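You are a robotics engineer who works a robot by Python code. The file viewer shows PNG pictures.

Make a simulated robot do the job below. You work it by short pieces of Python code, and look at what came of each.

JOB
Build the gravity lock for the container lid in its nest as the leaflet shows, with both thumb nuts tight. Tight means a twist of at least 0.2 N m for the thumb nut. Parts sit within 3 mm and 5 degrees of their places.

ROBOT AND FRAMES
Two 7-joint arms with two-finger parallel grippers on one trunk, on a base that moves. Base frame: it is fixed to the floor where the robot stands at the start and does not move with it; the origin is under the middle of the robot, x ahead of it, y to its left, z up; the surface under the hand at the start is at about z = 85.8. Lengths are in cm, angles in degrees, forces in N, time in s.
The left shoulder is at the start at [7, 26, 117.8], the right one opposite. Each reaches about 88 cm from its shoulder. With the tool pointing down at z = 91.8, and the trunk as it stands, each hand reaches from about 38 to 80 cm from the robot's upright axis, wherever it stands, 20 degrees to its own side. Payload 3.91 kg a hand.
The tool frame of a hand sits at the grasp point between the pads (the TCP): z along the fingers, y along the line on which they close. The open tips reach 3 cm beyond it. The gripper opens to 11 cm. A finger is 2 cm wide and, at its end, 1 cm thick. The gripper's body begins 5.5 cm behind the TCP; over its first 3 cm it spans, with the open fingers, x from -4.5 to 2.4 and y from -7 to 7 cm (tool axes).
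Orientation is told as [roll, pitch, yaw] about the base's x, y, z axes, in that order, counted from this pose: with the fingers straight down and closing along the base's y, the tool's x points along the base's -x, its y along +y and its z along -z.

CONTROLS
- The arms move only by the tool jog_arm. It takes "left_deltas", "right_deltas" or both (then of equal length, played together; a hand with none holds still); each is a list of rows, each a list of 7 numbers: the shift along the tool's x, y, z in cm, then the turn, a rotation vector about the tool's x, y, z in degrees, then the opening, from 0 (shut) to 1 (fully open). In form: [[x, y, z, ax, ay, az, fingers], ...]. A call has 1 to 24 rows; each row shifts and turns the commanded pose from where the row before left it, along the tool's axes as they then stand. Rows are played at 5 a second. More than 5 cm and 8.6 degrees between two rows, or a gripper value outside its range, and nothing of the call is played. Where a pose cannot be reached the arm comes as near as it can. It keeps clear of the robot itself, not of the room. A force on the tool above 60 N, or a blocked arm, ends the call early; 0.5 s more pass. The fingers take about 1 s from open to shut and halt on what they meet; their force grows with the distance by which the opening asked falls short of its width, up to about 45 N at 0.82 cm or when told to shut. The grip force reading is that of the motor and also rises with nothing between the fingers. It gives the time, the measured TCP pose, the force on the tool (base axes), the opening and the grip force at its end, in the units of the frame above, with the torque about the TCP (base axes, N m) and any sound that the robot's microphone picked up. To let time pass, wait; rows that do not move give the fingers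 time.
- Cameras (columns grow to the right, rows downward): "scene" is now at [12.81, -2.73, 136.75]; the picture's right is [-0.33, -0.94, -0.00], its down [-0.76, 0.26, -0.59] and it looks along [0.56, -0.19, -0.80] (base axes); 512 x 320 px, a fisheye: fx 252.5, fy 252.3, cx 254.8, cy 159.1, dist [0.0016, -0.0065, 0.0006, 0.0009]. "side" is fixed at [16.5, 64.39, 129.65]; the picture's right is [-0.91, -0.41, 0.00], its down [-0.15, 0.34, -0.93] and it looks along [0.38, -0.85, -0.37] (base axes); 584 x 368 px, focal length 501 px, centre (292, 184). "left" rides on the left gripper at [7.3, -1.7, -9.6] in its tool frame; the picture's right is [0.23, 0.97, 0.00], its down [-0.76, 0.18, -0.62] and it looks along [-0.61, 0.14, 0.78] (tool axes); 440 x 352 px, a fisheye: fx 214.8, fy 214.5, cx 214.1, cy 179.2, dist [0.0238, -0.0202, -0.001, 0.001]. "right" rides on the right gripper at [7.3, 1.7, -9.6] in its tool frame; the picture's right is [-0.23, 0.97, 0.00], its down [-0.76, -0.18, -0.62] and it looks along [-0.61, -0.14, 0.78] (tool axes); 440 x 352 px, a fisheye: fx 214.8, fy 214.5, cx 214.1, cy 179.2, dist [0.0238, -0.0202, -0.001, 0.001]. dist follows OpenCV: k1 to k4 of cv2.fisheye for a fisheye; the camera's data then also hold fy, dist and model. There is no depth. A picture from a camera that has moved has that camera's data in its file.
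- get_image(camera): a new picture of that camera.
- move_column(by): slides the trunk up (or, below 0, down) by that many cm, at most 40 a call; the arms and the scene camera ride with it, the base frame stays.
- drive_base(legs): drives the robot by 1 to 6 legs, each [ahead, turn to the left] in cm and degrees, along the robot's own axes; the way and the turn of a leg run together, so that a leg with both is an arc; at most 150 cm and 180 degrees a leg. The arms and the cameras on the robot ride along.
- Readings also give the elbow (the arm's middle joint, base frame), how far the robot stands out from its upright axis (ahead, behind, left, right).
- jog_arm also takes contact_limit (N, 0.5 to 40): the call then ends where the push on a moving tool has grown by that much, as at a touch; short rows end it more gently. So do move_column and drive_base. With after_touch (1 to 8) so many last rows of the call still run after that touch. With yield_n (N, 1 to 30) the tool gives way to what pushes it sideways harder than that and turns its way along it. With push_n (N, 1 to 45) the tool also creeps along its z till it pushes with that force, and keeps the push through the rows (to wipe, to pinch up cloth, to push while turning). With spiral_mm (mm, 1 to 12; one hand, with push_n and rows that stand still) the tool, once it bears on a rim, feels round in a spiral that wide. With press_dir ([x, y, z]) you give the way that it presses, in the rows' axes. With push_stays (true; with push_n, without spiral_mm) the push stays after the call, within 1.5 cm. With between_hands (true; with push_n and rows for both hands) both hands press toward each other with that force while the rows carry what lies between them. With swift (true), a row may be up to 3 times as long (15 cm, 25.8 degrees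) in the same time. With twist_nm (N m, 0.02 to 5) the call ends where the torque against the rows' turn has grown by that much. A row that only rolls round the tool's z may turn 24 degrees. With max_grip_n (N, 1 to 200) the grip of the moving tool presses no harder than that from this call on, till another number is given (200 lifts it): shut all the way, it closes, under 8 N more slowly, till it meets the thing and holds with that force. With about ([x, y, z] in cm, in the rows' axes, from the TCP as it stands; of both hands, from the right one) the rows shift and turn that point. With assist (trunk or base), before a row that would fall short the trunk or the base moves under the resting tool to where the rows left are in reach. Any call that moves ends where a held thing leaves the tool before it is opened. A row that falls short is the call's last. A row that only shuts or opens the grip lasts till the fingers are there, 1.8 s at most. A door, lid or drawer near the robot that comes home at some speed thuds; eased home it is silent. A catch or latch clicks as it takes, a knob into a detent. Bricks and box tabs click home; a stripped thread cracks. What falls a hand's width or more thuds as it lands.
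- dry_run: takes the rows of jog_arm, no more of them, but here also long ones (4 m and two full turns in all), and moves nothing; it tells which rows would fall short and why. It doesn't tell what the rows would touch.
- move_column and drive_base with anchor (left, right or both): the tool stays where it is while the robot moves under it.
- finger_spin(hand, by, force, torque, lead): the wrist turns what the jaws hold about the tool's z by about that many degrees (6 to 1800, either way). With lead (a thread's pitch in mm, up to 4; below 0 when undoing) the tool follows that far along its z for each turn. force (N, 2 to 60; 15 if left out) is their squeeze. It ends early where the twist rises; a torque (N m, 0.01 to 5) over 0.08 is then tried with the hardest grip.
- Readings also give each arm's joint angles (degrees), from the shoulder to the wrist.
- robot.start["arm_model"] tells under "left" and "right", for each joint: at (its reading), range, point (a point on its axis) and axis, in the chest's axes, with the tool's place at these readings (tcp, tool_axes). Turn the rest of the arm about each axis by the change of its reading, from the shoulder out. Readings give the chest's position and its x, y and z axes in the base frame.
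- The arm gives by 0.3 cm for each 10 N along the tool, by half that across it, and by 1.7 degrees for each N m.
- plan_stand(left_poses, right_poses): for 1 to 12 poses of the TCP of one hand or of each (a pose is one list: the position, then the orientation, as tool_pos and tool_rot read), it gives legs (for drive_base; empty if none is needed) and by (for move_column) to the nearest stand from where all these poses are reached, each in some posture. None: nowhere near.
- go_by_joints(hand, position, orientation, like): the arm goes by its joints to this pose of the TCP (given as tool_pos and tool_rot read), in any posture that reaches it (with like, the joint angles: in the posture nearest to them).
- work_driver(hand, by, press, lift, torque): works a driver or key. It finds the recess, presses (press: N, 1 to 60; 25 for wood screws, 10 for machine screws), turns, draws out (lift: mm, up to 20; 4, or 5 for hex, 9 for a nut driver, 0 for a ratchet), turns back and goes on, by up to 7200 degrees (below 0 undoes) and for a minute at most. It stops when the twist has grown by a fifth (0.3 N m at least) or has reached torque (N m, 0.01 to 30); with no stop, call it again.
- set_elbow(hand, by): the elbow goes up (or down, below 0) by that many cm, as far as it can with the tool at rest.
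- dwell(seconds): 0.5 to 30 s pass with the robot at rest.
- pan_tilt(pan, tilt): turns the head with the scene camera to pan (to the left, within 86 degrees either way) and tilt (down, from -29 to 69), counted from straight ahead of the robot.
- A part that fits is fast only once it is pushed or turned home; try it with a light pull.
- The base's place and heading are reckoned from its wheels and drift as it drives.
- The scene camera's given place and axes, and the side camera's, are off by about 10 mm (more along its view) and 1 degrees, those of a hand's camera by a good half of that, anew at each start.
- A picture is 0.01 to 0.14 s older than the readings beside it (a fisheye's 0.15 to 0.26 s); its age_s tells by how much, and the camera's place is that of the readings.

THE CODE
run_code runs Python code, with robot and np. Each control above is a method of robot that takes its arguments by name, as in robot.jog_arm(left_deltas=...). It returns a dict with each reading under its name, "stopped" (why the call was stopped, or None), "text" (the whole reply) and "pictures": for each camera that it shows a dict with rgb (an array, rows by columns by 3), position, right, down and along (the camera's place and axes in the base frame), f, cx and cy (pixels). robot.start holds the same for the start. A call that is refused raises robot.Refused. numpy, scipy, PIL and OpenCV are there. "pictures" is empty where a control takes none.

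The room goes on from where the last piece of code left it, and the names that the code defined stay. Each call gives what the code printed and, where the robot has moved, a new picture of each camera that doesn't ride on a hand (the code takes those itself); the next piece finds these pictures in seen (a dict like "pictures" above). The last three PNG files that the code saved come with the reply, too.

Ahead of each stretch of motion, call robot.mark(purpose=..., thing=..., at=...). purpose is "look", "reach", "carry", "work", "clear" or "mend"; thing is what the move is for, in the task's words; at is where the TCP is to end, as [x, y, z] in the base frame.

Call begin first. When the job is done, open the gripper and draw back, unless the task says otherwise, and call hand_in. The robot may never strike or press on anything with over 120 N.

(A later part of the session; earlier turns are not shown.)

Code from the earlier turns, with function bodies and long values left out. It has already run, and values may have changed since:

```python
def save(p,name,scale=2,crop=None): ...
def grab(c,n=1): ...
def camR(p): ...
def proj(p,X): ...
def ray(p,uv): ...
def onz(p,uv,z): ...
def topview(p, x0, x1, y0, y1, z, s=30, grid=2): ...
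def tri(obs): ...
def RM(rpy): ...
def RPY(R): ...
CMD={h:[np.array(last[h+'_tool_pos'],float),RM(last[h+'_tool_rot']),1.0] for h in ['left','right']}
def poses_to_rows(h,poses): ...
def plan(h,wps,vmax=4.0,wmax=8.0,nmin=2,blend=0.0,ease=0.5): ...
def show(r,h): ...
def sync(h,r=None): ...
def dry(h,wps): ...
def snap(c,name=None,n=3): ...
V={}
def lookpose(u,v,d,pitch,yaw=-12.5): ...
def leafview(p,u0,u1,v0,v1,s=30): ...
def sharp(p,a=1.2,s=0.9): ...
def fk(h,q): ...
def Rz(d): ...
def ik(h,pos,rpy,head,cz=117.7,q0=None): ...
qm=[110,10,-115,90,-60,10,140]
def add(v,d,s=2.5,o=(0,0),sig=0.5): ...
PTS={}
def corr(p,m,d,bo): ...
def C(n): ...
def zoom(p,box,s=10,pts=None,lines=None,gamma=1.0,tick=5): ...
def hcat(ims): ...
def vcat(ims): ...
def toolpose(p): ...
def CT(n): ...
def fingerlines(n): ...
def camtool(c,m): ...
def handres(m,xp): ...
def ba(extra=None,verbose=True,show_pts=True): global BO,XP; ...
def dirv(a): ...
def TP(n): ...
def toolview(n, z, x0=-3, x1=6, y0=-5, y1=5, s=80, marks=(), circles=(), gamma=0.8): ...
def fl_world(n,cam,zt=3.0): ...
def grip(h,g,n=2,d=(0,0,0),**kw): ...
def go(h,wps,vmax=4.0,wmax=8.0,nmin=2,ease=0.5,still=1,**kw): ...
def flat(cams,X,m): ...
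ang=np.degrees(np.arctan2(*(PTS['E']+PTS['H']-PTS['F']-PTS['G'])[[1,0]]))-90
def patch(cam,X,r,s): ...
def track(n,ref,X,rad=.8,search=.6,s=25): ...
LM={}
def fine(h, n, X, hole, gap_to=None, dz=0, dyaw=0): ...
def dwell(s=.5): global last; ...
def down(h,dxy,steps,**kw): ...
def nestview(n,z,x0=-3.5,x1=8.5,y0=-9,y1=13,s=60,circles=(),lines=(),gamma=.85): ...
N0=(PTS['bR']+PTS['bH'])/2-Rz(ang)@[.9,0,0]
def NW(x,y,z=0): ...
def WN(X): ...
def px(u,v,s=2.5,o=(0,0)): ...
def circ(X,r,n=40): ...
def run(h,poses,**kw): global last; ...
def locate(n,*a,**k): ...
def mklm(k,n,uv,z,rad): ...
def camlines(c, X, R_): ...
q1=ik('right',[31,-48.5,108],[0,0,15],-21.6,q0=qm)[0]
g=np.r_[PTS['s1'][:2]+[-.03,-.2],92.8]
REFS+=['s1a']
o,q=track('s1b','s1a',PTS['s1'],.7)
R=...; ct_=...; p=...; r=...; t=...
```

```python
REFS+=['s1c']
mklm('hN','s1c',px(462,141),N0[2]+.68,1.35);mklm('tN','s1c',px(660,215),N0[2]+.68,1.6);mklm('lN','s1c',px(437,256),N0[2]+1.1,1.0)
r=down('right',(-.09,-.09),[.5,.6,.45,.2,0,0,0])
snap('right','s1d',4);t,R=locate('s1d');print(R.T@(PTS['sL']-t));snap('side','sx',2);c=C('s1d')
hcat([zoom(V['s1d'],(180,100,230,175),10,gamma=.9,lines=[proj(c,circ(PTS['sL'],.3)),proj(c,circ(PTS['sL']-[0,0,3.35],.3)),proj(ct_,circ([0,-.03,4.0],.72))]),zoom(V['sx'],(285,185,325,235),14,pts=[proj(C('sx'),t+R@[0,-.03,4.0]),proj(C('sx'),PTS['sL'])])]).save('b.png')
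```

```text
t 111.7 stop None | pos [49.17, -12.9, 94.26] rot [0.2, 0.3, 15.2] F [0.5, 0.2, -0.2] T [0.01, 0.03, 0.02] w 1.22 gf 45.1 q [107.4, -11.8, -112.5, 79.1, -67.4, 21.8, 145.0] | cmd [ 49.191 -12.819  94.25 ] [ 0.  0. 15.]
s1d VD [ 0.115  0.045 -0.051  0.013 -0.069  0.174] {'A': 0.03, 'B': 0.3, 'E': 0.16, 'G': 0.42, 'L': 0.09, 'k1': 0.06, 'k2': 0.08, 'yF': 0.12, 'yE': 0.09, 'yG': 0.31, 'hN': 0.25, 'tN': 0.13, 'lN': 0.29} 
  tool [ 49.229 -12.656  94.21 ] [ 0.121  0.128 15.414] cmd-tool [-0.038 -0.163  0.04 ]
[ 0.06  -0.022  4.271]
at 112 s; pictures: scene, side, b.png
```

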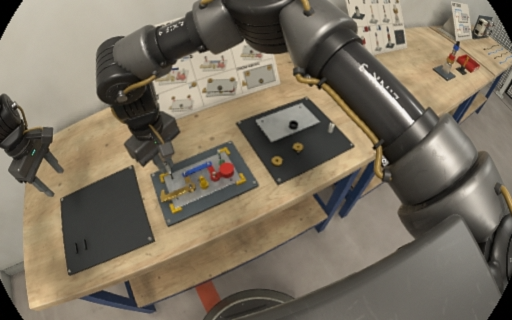

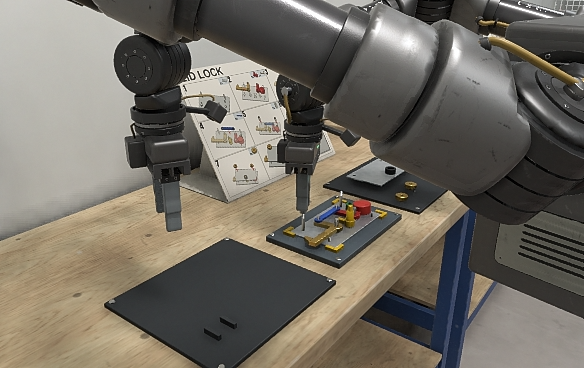

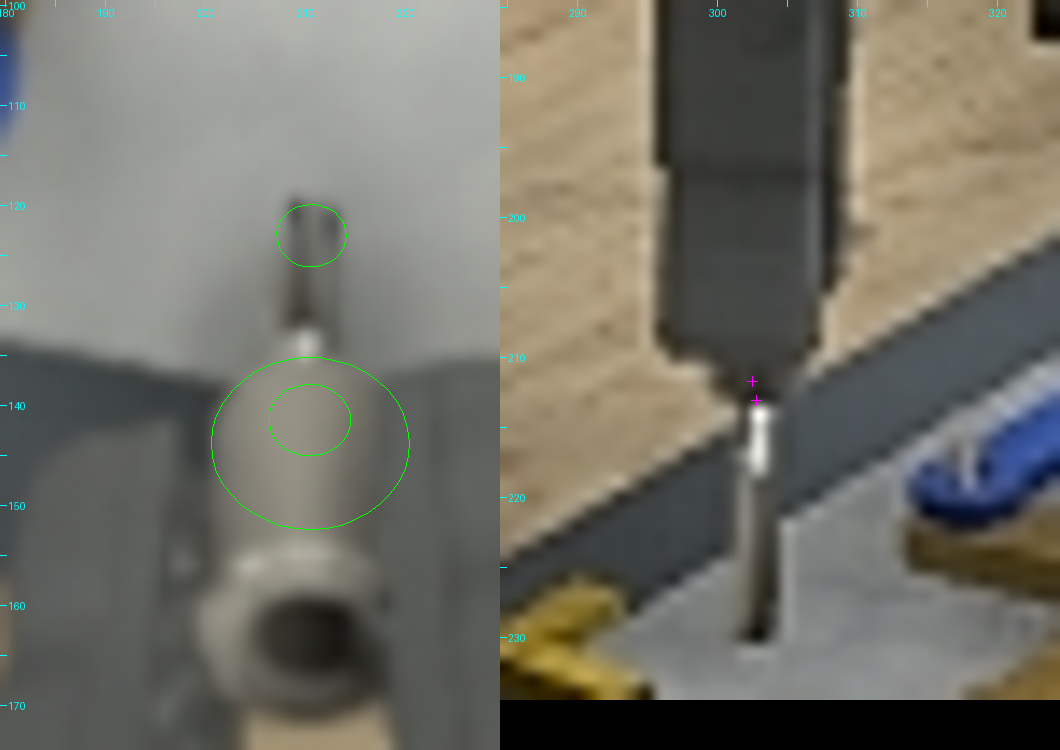

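```python
r=down('right',(.06,0),[.1,.13,.13,.14,.2,.35,.45,.48,.48,.45,.35,.25,.1,0,0],contact_limit=6)
snap('right','s1e',3);t,R=locate('s1e');print(R.T@(PTS['sL']-t));snap('side','sx',2);c=C('s1e')
hcat([zoom(V['s1e'],(180,120,240,185),10,gamma=.9,lines=[proj(c,circ(PTS['sL'],.3))]),zoom(V['sx'],(285,195,325,240),14)]).save('b.png')
```

```text
t 114.9 stop None | pos [49.11, -12.82, 90.58] rot [0.2, 0.3, 15.2] F [-0.1, 0.0, -0.4] T [0.0, -0.02, -0.03] w 1.22 gf 45.1 q [103.4, -12.2, -114.2, 78.1, -66.0, 18.4, 144.7] | cmd [ 49.133 -12.834  90.64 ] [ 0.  0. 15.]
s1e VD [ 0.043  0.035 -0.036 -0.048 -0.061  0.074] {'A': 0.0, 'E': 0.35, 'G': 0.61, 'L': 0.23, 'k1': 0.17, 'k2': 0.11, 'yE': 0.06, 'hN': 0.28, 'tN': 0.79, 'lN': 0.56} 
  tool [ 49.223 -12.705  90.594] [ 0.135  0.206 15.358] cmd-tool [-0.091 -0.13   0.046]
[0.048 0.031 0.655]
at 115 s; pictures: scene, side, b.png
```

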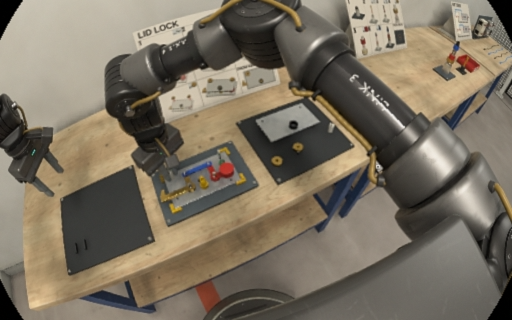

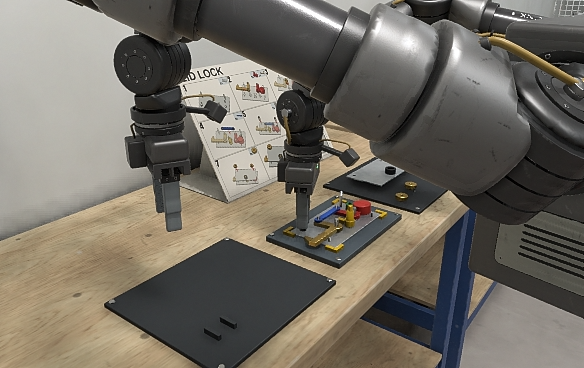

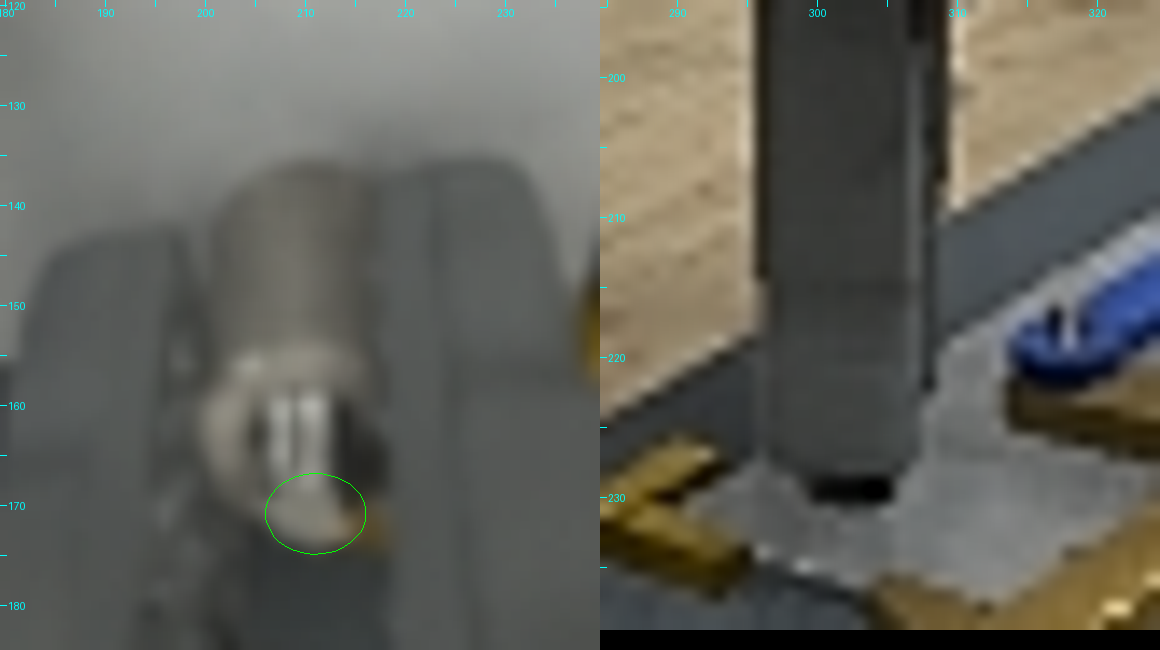

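```python
p,R,g=CMD['right'];q=p+[0,0,-.08]
r=run('right',[(q,R,0),(q,R,.21),(q,R,.21)])
robot.mark(purpose='clear',thing='first spacer',at=[49.1,-12.8,95])
r=go('right',[(CMD['right'][0]+[0,0,4.2],None,.22)],vmax=2,nmin=3,still=0,ease=.2)
robot.mark(purpose='reach',thing='second spacer',at=[*map(float,PTS['s2'][:2]),89.8])
g=np.r_[PTS['s2'][:2]+[-.15,-.12],92.8]
r=go('right',[(CMD['right'][0]+[-3,-8,2],None,.23),(g+[1,3,3.2],None,.25),(g,[0,0,15],.25)],still=3)
p=snap('right','s2a',4);t,R=locate('s2a');save(p,'a.png',2);print(R.T@(PTS['s2']-t))
snap('side','sx',2)
hcat([toolview('s2a',t[2]-88.29,x0=-2,x1=3,y0=-3,y1=3,s=100),zoom(V['sx'],(285,195,325,240),12)]).save('b.png')
```

```text
t 115.8 stop None | pos [49.11, -12.73, 90.61] rot [0.2, 0.3, 15.2] F [-0.6, -0.3, -0.9] T [0.03, 0.0, 0.0] w 2.3 gf 0.0 q [103.2, -12.3, -114.3, 78.0, -65.9, 18.4, 144.6] | cmd [ 49.133 -12.834  90.56 ] [ 0.  0. 15.]
t 116.8 stop None | pos [49.13, -12.76, 94.84] rot [0.2, 0.3, 15.2] F [0.7, -0.4, 0.6] T [0.0, -0.02, 0.02] w 2.3 gf 0.0 q [108.0, -11.7, -112.4, 79.3, -67.4, 22.2, 145.1] | cmd [ 49.133 -12.834  94.76 ] [ 0.  0. 15.]
t 120.3 stop None | pos [34.24, -55.82, 92.87] rot [0.1, 0.3, 15.2] F [-0.5, -0.5, -0.2] T [0.03, -0.02, 0.02] w 2.59 gf 0.0 q [114.3, 45.6, -129.1, 99.4, -66.6, 13.2, 103.9] | cmd [ 34.21  -55.898  92.8  ] [ 0.  0. 15.]
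s2a VD [ 0.147  0.04  -0.132 -0.066  0.007  0.071] {'F': 0.32, 'J': 0.31, 'N2': 0.5, 'q1': 0.28, 'q2': 0.86} 
  tool [ 34.292 -55.626  92.751] [-0.123  0.247 15.414] cmd-tool [-0.083 -0.272  0.049]
[-0.044 -0.155  4.486]
at 120 s; pictures: scene, side, a.png, b.png
```

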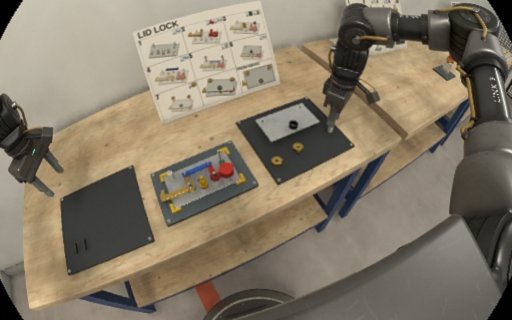

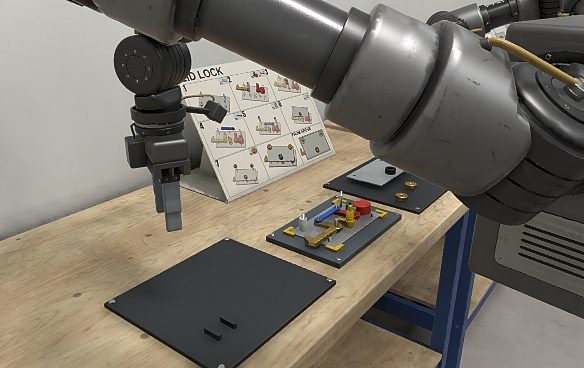

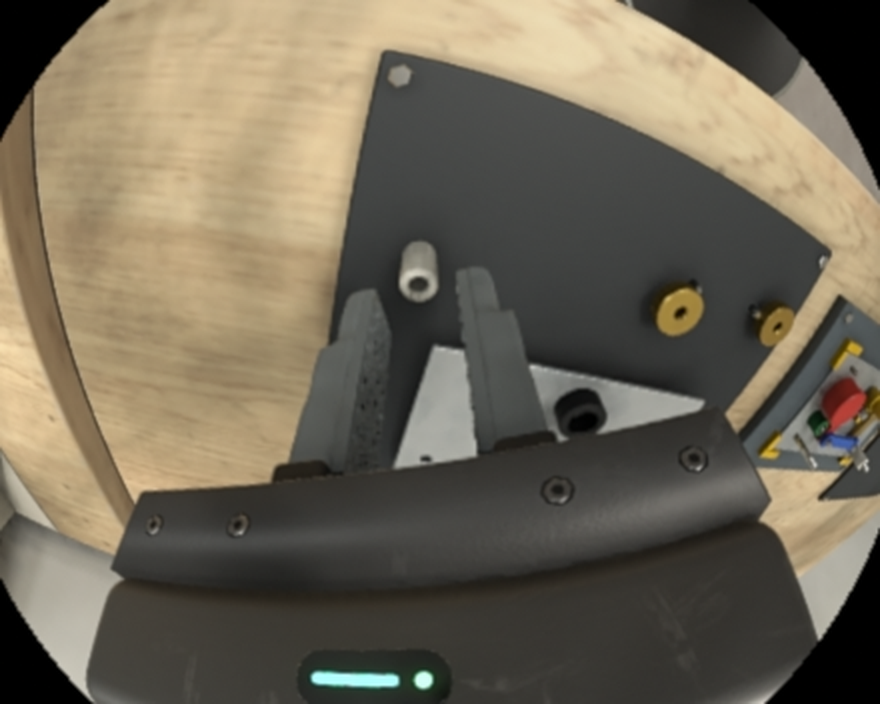

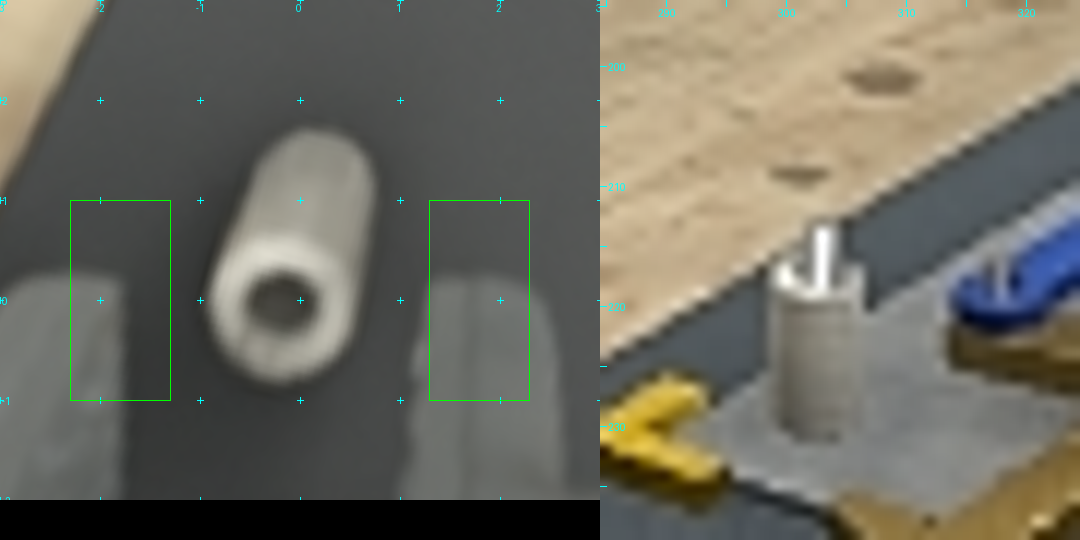

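```python
REFS+=['s2a']
r=down('right',(-.06,-.19),[.5,.5,.5,.5,.5,.33,.17,0,0],contact_limit=4)
snap('right','s2b',2);t,R=locate('s2b')
o,q=track('s2b','s2a',PTS['s2'],.7);print(q,R.T@(onz(C('s2b'),o,88.29)-t))
PTS['sR']=NW(6.03,-6.58,3.22)
if q>.8 and not r['stopped']:
    r=grip('right',0,3)
    tg=PTS['sR']
    robot.mark(purpose='carry',thing='second spacer',at=[*map(float,tg[:2]),90.6])
    if 1.1<r['right_grip_width']<1.6:
        p0=CMD['right'][0]
        r=go('right',[(p0+[.1,.3,3.8],None,0),(p0+[3.5,9,7.2],[0,0,11],0),(np.r_[tg[:2]+[-1,-2],97.0],[0,0,5],0),(np.r_[tg[:2]+[-.05,-.12],96.0],[0,0,5],0)],still=3)
        p=snap('right','s2c',4);t,R=locate('s2c');save(p,'a.png',2.5);print(R.T@(PTS['sR']-t))
        snap('side','sx',2);c=C('s2c')
        hcat([zoom(V['s2c'],(180,100,230,175),10,gamma=.9,lines=[proj(c,circ(PTS['sR'],.3)),proj(c,circ(PTS['sR']-[0,0,3.35],.3)),proj(ct_,circ([0,-.03,4.0],.72)),proj(ct_,circ([0,-.03,1.5],.72))]),zoom(V['sx'],(322,165,362,215),14,pts=[proj(C('sx'),t+R@[0,0,4.0]),proj(C('sx'),PTS['sR'])])]).save('b.png')
```

```text
t 122.3 stop None | pos [34.31, -56.23, 89.83] rot [0.1, 0.3, 15.2] F [-0.2, -0.4, -0.2] T [-0.02, -0.02, 0.02] w 2.59 gf 0.1 q [108.6, 46.3, -125.8, 97.0, -66.7, 10.0, 102.0] | cmd [ 34.317 -56.066  89.8  ] [ 0.  0. 15.]
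s2b VD [ 0.223  0.048 -0.013 -0.021 -0.015  0.104] {'J': 0.18, 'N2': 0.1, 'q2': 0.29} 
  tool [ 34.491 -56.032  89.769] [-0.119  0.165 15.427] cmd-tool [-0.175 -0.034  0.031]
0.9134602 [0.067 0.281 1.479]
t 123.5 stop None | pos [34.32, -56.23, 89.81] rot [0.1, 0.3, 15.2] F [-0.7, 0.4, -1.0] T [0.0, 0.02, 0.03] w 1.19 gf 45.5 q [108.6, 46.3, -125.8, 97.0, -66.7, 10.1, 101.9] | cmd [ 34.317 -56.066  89.8  ] [ 0.  0. 15.]
t 126.5 stop None | pos [46.3, -25.68, 96.02] rot [0.0, 0.1, 5.0] F [-0.3, -0.8, -1.3] T [0.02, 0.03, -0.01] w 1.19 gf 45.0 q [108.2, 7.8, -109.9, 93.8, -71.5, 16.9, 149.0] | cmd [ 46.277 -25.704  96.   ] [0. 0. 5.]
s2c VD [ 0.081  0.181 -0.056 -0.088  0.009  0.127] {'B': 0.22, 'E': 0.37, 'G': 0.02, 'H': 0.54, 'L': 0.06, 'k3': 0.27, 'yF': 0.13, 'yE': 0.28, 'yG': 0.24, 'wN': 1.95, 'N1': 0.21, 'cL': 0.25, 'cR': 0.45, 'q1': 0.23} 
  tool [ 46.275 -25.512  96.081] [-0.053  0.039  5.113] cmd-tool [ 0.002 -0.191 -0.081]
[-0.05  -0.07   6.134]
at 126 s; pictures: scene, side, a.png, b.png
```

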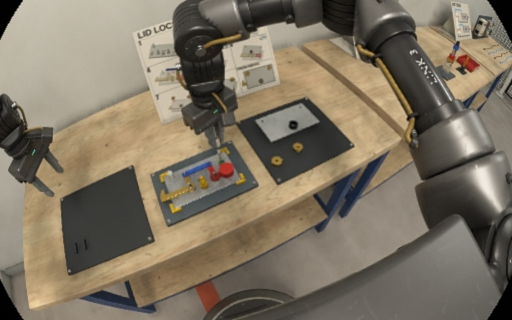

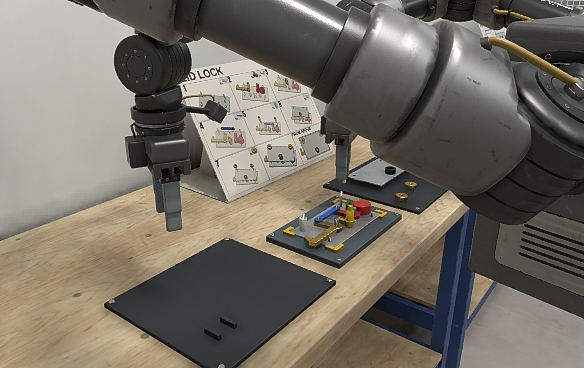

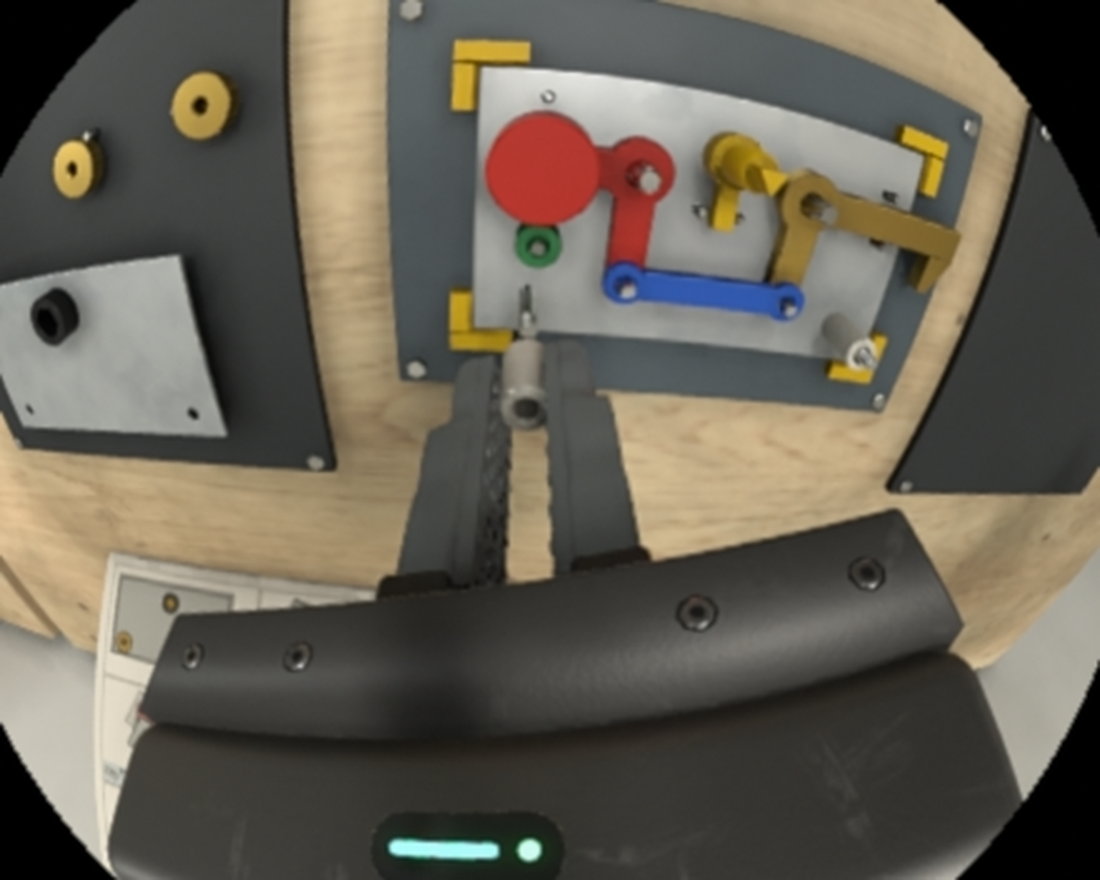

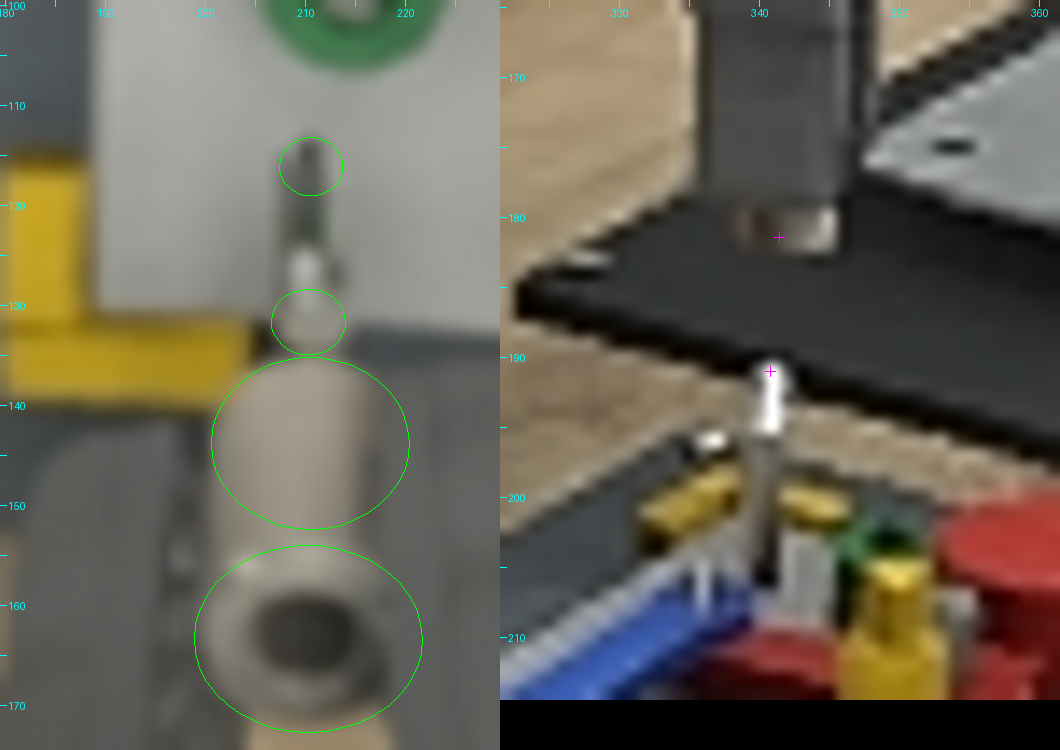

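```python
REFS+=['s2c']
LM.pop('wN');mklm('wM','s2c',px(541,168),N0[2]+1.68,2.1);mklm('gM','s2c',px(538,245),N0[2]+1.1,1.0);mklm('lM','s2c',px(626,283),N0[2]+1.1,1.0)
r=down('right',(-.05,-.03),[.5,.65,.5,.2,0,0,0])
snap('right','s2d',4);t,R=locate('s2d');e=R.T@(PTS['sR']-t)-[.02,-.03,4.0];print(e)
if np.abs(e[:2]).max()<.25 and .1<e[2]<.5:
    tot=CMD['right'][0][2]-90.66;st=np.array([.1,.13,.13,.14,.2,.35,.45,.48,.48,.45,.35,.25,.1]);st*=tot/st.sum()
    r=down('right',e[:2]*.9,list(st)+[0,0],contact_limit=6)
    snap('right','s2e',3);t,R=locate('s2e');print(R.T@(PTS['sR']-t));snap('side','sx',2);c=C('s2e')
    hcat([zoom(V['s2e'],(180,120,240,185),10,gamma=.9,lines=[proj(c,circ(PTS['sR'],.3))]),zoom(V['sx'],(322,175,362,220),14)]).save('b.png')
```

```text
t 127.9 stop None | pos [46.35, -25.77, 94.28] rot [0.0, 0.1, 5.0] F [0.3, 0.1, -0.2] T [0.05, -0.03, 0.07] w 1.19 gf 45.2 q [106.2, 7.6, -110.7, 93.1, -70.7, 15.0, 148.6] | cmd [ 46.33  -25.729  94.15 ] [0. 0. 5.]
s2d VD [ 0.078  0.067 -0.075 -0.07   0.079  0.103] {'B': 0.22, 'E': 0.44, 'G': 0.18, 'H': 0.26, 'L': 0.13, 'k3': 0.34, 'yF': 0.09, 'yE': 0.22, 'N1': 0.11, 'cL': 0.09, 'q1': 0.23, 'wM': 0.09, 'gM': 0.05, 'lM': 0.11} 
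  tool [ 46.415 -25.544  94.174] [-0.077  0.028  5.162] cmd-tool [-0.085 -0.185 -0.024]
[0.069 0.004 0.227]
t 131.1 stop None | pos [46.3, -25.78, 90.67] rot [0.0, 0.1, 5.0] F [-0.1, -0.1, 0.6] T [0.03, -0.02, 0.02] w 1.19 gf 45.4 q [102.2, 7.2, -112.1, 92.0, -69.1, 11.4, 148.0] | cmd [ 46.268 -25.731  90.66 ] [0. 0. 5.]
s2e VD [ 0.094  0.071 -0.116 -0.171 -0.002  0.199] {'B': 0.24, 'G': 0.07, 'L': 0.44, 'k3': 0.19, 'yF': 0.12, 'yE': 0.09, 'N1': 0.23, 'cL': 0.08, 'q1': 0.11, 'wM': 0.07, 'gM': 0.45, 'lM': 0.21} 
  tool [ 46.419 -25.594  90.582] [-0.085  0.042  5.145] cmd-tool [-0.151 -0.138  0.078]
[0.09  0.019 0.635]
at 131 s; pictures: scene, side, b.png
```

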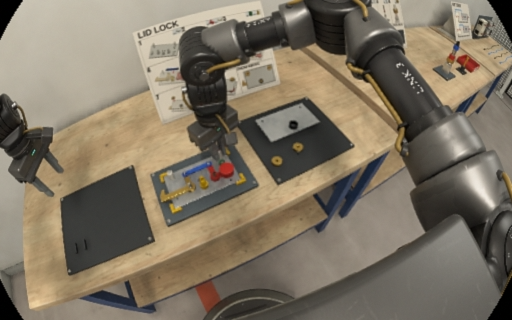

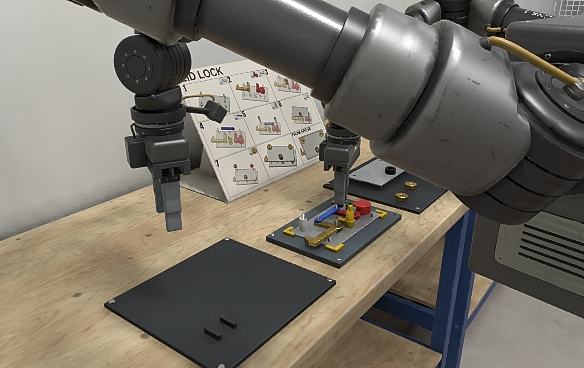

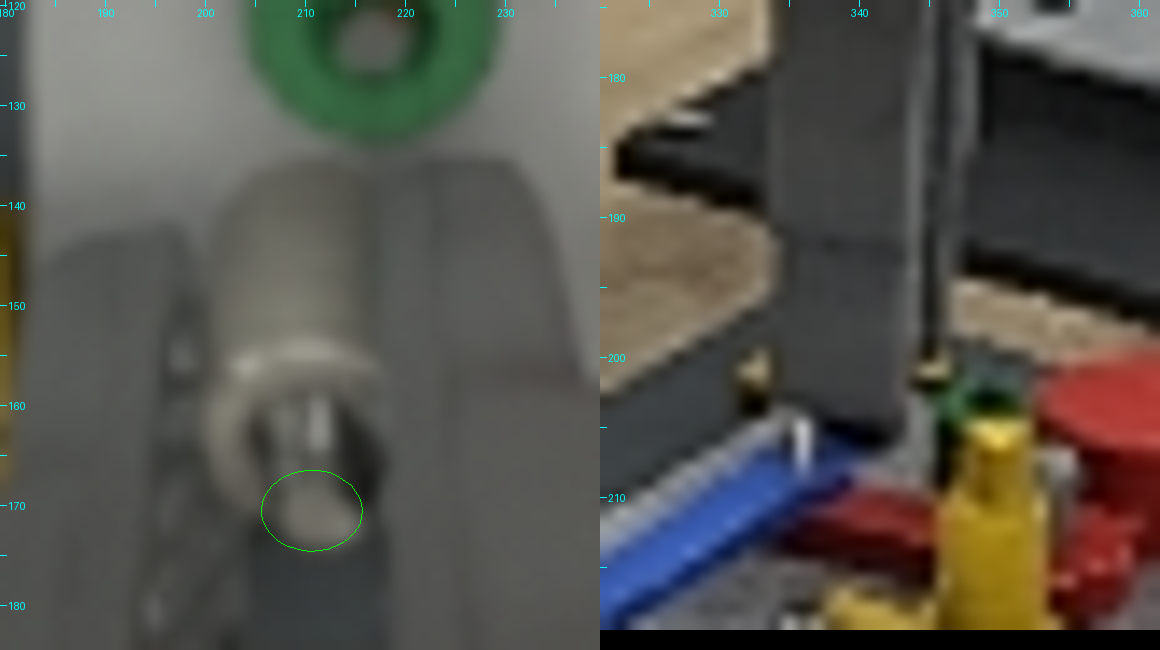

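```python
p,R,g=CMD['right'];q=p+[0,0,-.06]
r=run('right',[(q,R,0),(q,R,.2),(q,R,.2)])
robot.mark(purpose='clear',thing='second spacer',at=[46.3,-25.7,95])
r=go('right',[(CMD['right'][0]+[0,0,4.2],None,.22)],vmax=2,nmin=3,still=2,ease=.2)
snap('right','s2f',4);locate('s2f')
cc=(PTS['q1']+PTS['q2']+PTS['q3']+PTS['q4'])/4;print(cc)
robot.mark(purpose='reach',thing='cover',at=[*map(float,cc[:2]),89.4])
g=np.r_[cc[:2]+[-.1,-.15],93.0]
r=go('right',[(g+[.4,4,2.3],[0,0,66],.9),(g,[0,0,77.7],1.0)],still=3)
p=snap('right','v1',4);t,R=locate('v1');save(p,'a.png',2.5)
toolview('v1',t[2]-87.23,x0=-9,x1=9.5,y0=-7,y1=7,s=50).save('b.png')
```

```text
t 132.2 stop None | pos [46.38, -25.77, 90.47] rot [0.0, 0.1, 5.0] F [-0.5, 0.3, 0.9] T [0.06, 0.01, 0.01] w 2.21 gf 0.1 q [102.1, 7.2, -112.1, 91.9, -69.1, 11.3, 147.9] | cmd [ 46.268 -25.731  90.6  ] [0. 0. 5.]
t 133.6 stop None | pos [46.24, -25.74, 94.72] rot [0.0, 0.0, 5.0] F [-0.5, 0.7, 0.8] T [-0.01, 0.01, -0.06] w 2.46 gf 0.0 q [106.9, 7.7, -110.8, 93.4, -70.6, 15.5, 148.8] | cmd [ 46.268 -25.731  94.8  ] [0. 0. 5.]
s2f VD [ 0.168  0.206  0.014 -0.06   0.049  0.177] {'E': 0.27, 'G': 0.2, 'L': 0.17, 'k3': 0.33, 'yF': 0.11, 'yE': 0.18, 'yG': 0.07, 'N1': 0.06, 'cL': 0.12, 'q1': 0.18, 'wM': 0.1, 'gM': 0.09, 'lM': 0.02} 
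  tool [ 46.399 -25.589  94.673] [-0.068 -0.057  5.184] cmd-tool [-0.132 -0.142  0.127]
[ 44.214 -48.003  87.211]
t 136.5 stop None | pos [44.04, -48.26, 92.91] rot [0.2, -0.1, 77.7] F [-0.2, 0.4, -0.3] T [0.03, 0.04, 0.02] w 11.0 gf 0.0 q [109.4, 28.2, -125.6, 86.4, -65.0, 18.7, 47.6] | cmd [ 44.114 -48.153  93.   ] [ 0.   0.  77.7]
v1 VD [ 0.038 -0.003  0.029 -0.003  0.011  0.018] {'cL': 0.26, 'cR': 1.89, 'q1': 2.19, 'q2': 0.22} 
  tool [ 44.031 -48.257  93.075] [ 0.267 -0.107 77.704] cmd-tool [ 0.084  0.104 -0.075]
at 137 s; pictures: scene, side, a.png, b.png
```

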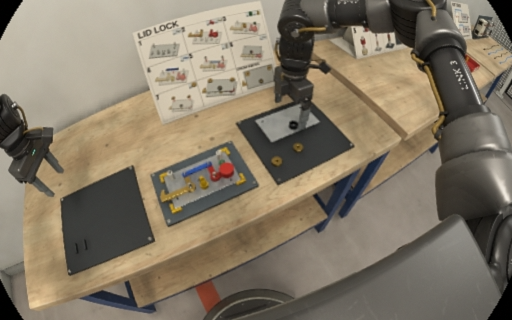

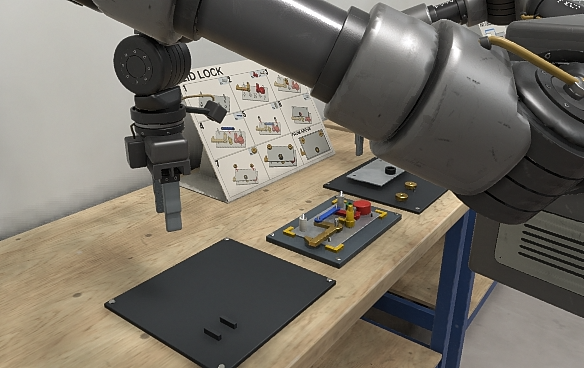

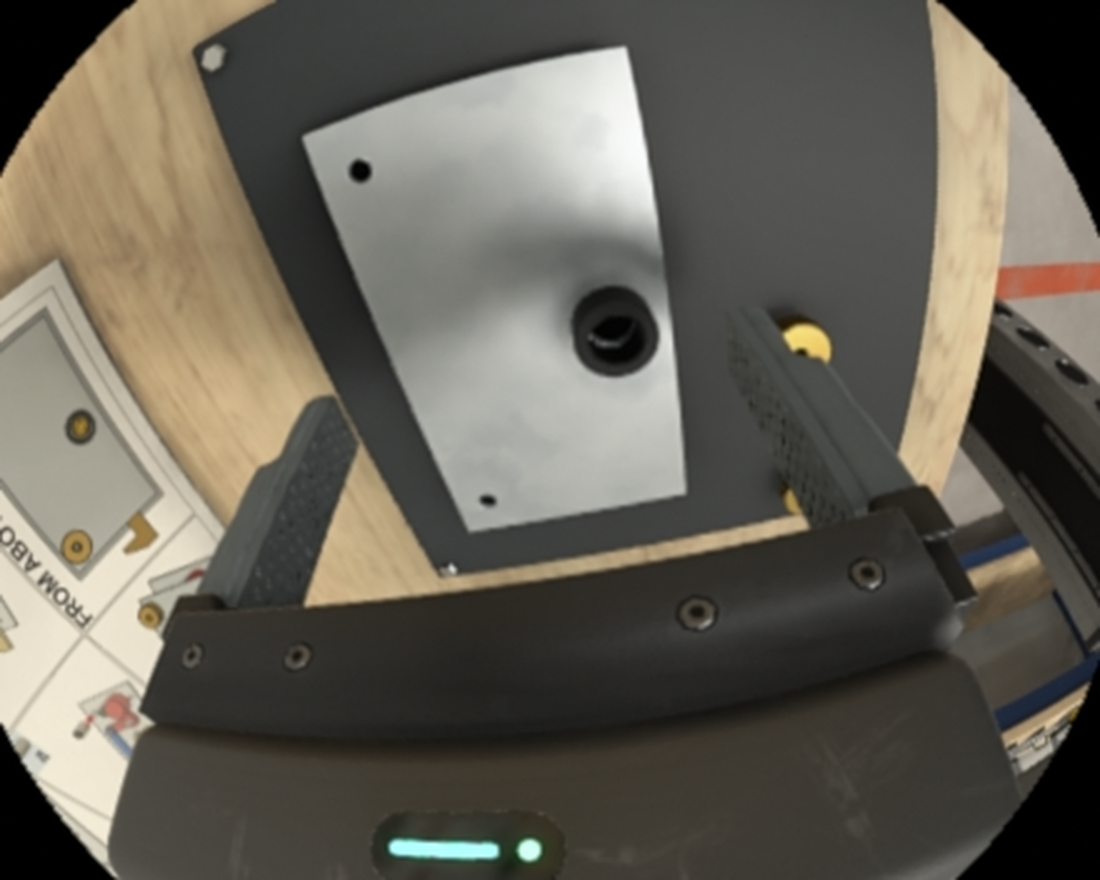

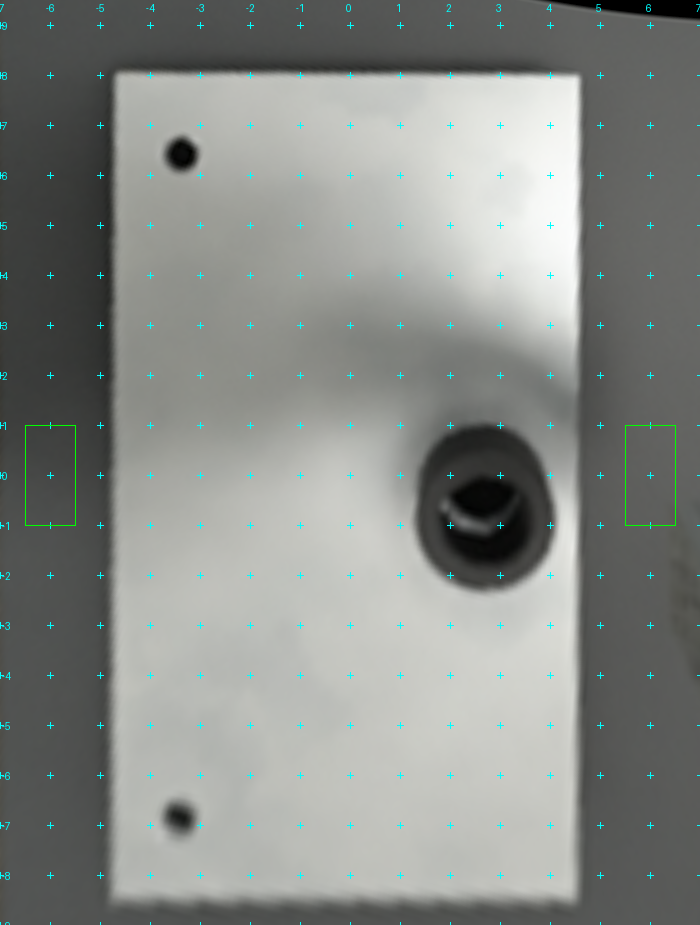

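```python
REFS+=['v1','s2f'];add('v1',dict(K=(213,58),L=(448,569),cR=(360,171),cL=(488,500),q1=(687,493),q2=(627,45),q3=(302,137),q4=(470,532)))
r=down('right',(-.22,-.07),[.5,.5,.5,.5,.5,.5,.35,.2,0,0,0],contact_limit=4)
p=snap('right','v2',3);t,R=locate('v2')
def darkc(p,uv,r=6):
    u,v=np.round(uv).astype(int)
    for i in range(2):
        a_=p['rgb'][v-r:v+r+1,u-r:u+r+1].mean(2);bg=np.median(np.r_[a_[0],a_[-1],a_[:,0],a_[:,-1]]);w=np.clip(bg*.85-a_,0,None)
        yy,xx=np.mgrid[-r:r+1,-r:r+1];c_=np.array([u+(w*xx).sum()/w.sum(),v+(w*yy).sum()/w.sum()]);u,v=np.round(c_).astype(int)
    return c_
def holes(n,z0):
    c=CT(n);uv=[darkc(V[n],proj(c,[x,-3.3,z0]),rr) for x,rr in((6.6,10),(-6.6,6))]
    z=z0
    for i in range(4):
        H=np.array([onz(c,u,z) for u in uv]);z=c['position'][2]+(z-c['position'][2])*13.2/np.linalg.norm(H[0]-H[1])
    return H,uv
print(holes('v1',5.8));toolview('v2',t[2]-87.28,x0=-9,x1=9.5,y0=-7,y1=7,s=45).save('b.png')
```

```text
t 138.9 stop None | pos [44.25, -48.1, 89.43] rot [0.1, -0.1, 77.7] F [-0.2, 0.3, -0.4] T [0.0, 0.01, 0.02] w 11.0 gf 0.0 q [105.2, 27.7, -125.6, 85.2, -62.8, 15.8, 47.9] | cmd [ 44.23  -47.953  89.45 ] [ 0.   0.  77.7]
v2 VD [-0.077 -0.05   0.251 -0.006  0.058 -0.031] {'K': 0.15, 'cL': 0.59, 'cR': 0.37, 'q1': 1.18, 'q2': 0.3} 
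  tool [ 44.213 -47.905  89.512] [ 0.219 -0.135 77.633] cmd-tool [ 0.017 -0.048 -0.062]
(array([[ 6.407, -3.342,  5.775],
       [-6.793, -3.375,  5.775]]), [array([143.656,  68.055]), array([194.798, 199.782])])
at 139 s; pictures: scene, side, b.png
```

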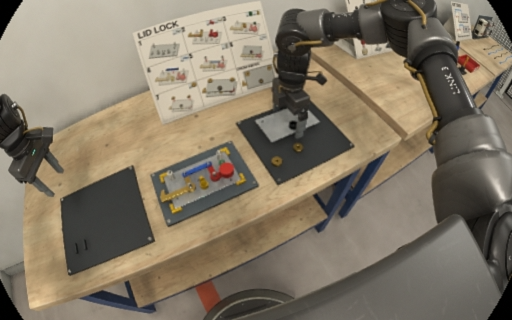

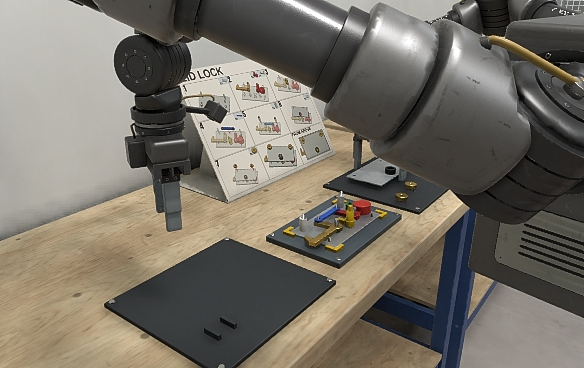

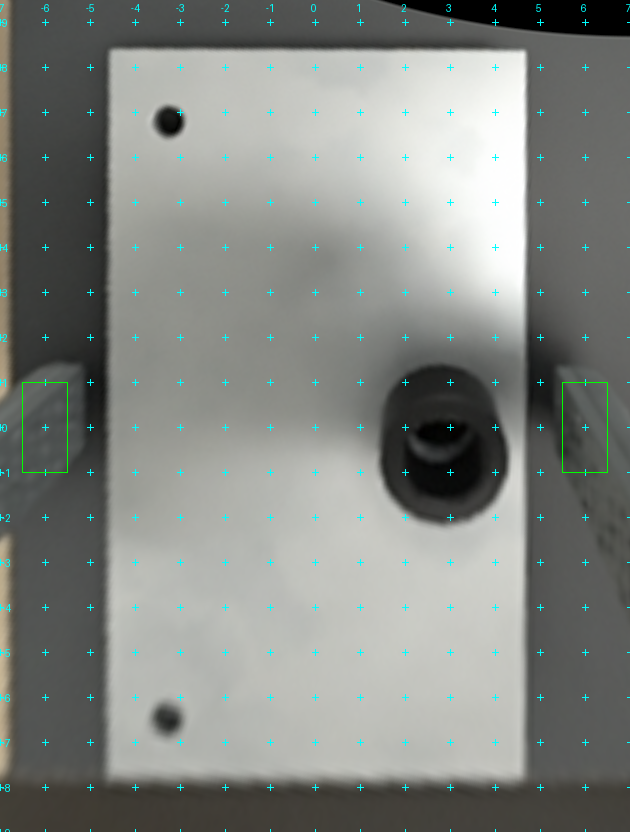

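```python
print(holes('v2',2.2))
r=grip('right',0,3,d=(.04,.04,0))
snap('right','v3',3);print(holes('v3',2.2))
tg=NW(2.72,0.1)
robot.mark(purpose='carry',thing='cover',at=[*map(float,tg[:2]),91.6])
if 8.8<r['right_grip_width']<9.5:
    p0=CMD['right'][0]
    r=go('right',[(p0+[0,.2,3],None,0),(p0+[0,7,6.3],None,0),(np.r_[tg[:2]+[0,-3],95.6],[0,0,ang+90],0),(np.r_[tg[:2]+[-.05,-.1],94.3],[0,0,ang+90],0)],vmax=3.2,still=3)
    p=snap('right','v4',4);t,R=locate('v4');save(p,'a.png',2.5);print(holes('v4',2.2))
    for k in('sR','sL'):print(k,R.T@(PTS[k]-t))
    snap('side','sv4',2);zoom(V['sv4'],(280,165,395,255),10).save('b.png')
```

```text
(array([[ 6.797, -3.195,  2.156],
       [-6.403, -3.245,  2.156]]), [array([125.604,  72.494]), array([192.614, 225.378])])
t 140.1 stop None | pos [44.2, -47.97, 89.48] rot [0.2, -0.1, 77.7] F [-0.7, 0.0, 0.7] T [-0.01, -0.09, 0.02] w 9.15 gf 45.0 q [105.2, 27.7, -125.6, 85.2, -62.8, 15.9, 47.7] | cmd [ 44.182 -47.983  89.45 ] [ 0.   0.  77.7]
(array([[ 6.743, -3.283,  2.13 ],
       [-6.457, -3.325,  2.13 ]]), [array([124.427,  73.985]), array([191.915, 226.115])])
t 143.2 stop None | pos [44.52, -18.54, 94.14] rot [0.2, -0.1, 77.7] F [-0.3, -0.1, -3.9] T [-0.02, -0.02, 0.0] w 9.15 gf 44.8 q [107.5, 0.1, -109.9, 96.5, -68.2, 15.4, 87.0] | cmd [ 44.453 -18.455  94.3  ] [ 0.     0.    77.807]
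v4 VD [ 0.201  0.089 -0.016  0.022  0.012 -0.042] {'E': 0.22, 'G': 0.16, 'k2': 0.34} 
  tool [ 44.656 -18.436  94.183] [ 0.212 -0.119 77.677] cmd-tool [-0.204 -0.019  0.117]
(array([[ 6.761, -3.199,  1.969],
       [-6.439, -3.239,  1.969]]), [array([124.574,  73.781]), array([192.681, 227.292])])
sR [ 6.635 -3.173  4.21 ]
sL [-6.571 -3.194  4.245]
at 143 s; pictures: scene, side, a.png, b.png
```

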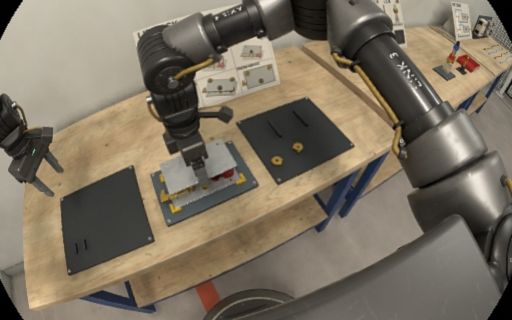

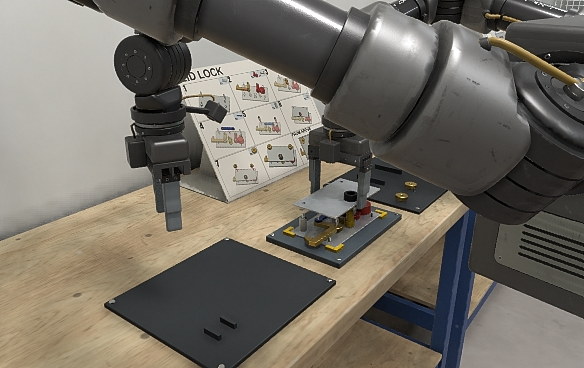

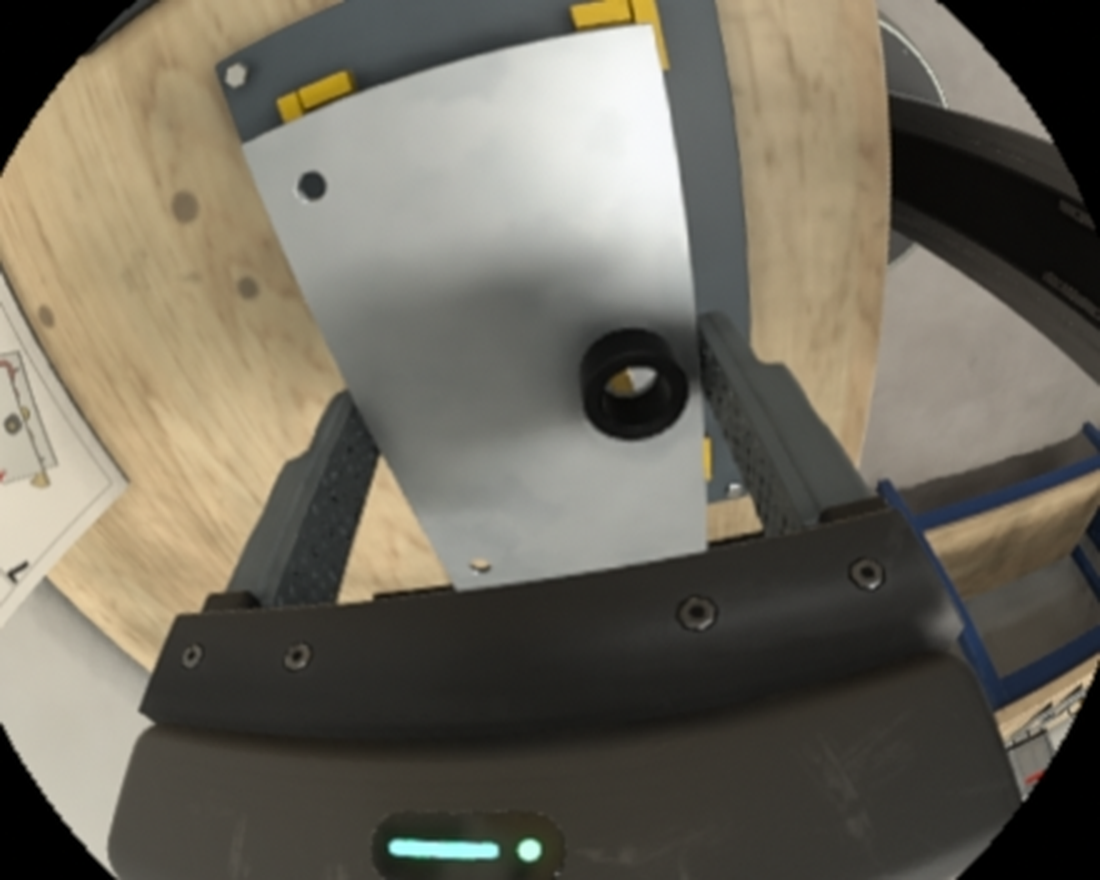

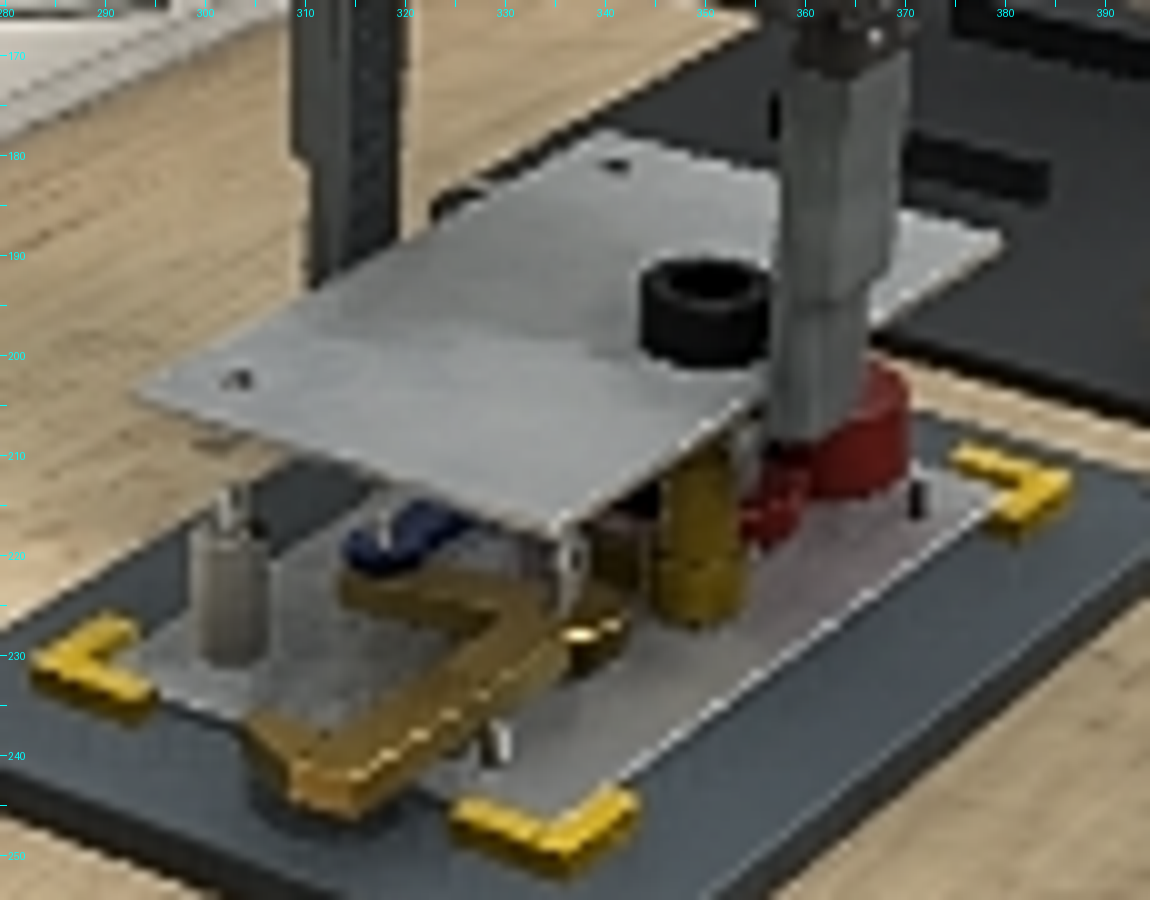

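```python
t,R=locate('v4',manual=dict(k1=px(185,207),k2=px(247,288),G=px(236,75),E=px(735,489)))
for k in('sR','sL'):print(k,R.T@(PTS[k]-t))
print(R.T@(NW(.06,0,4)-t))
HR=np.array([6.74,-3.28,2.13]);HL=np.array([-6.46,-3.32,2.13]);HB=np.array([.13,2.7,2.13])
def coverchk(n,sn):
    t,R=TP(n);c=C(sn);ims=[]
    for H,k in((HL,'sL'),(HR,'sR')):
        X=t+R@H;u=proj(c,PTS[k]);ims.append(zoom(V[sn],(u[0]-12,u[1]-18,u[0]+12,u[1]+14),16,pts=[proj(c,X),proj(c,np.r_[X[:2],PTS[k][2]]),u]))
    for H,k in((HR,'sR'),(HL,'sL')):
        u=proj(CT(n),H);ims.append(zoom(V[n],(u[0]-12,u[1]-16,u[0]+14,u[1]+14),14,lines=[proj(CT(n),circ(H,.34)),proj(C(n),circ(PTS[k],.27))]))
    return hcat(ims)
coverchk('v4','sv4').save('a.png')
hcat([nestview(n,.15,x0=-4,x1=11,y0=-12.5,y1=-5,s=55) for n in('v4','s2c')]).save('b.png')
```

```text
v4 VD [ 0.203  0.089 -0.021  0.03   0.015 -0.087] {'E': 0.29, 'G': 0.09, 'k2': 0.48, 'k1': 0.22} 
  tool [ 44.663 -18.437  94.179] [ 0.216 -0.127 77.631] cmd-tool [-0.211 -0.018  0.121]
sR [ 6.634 -3.172  4.205]
sL [-6.572 -3.182  4.242]
[0.07  2.821 3.463]
at 143 s; pictures: a.png, b.png
```

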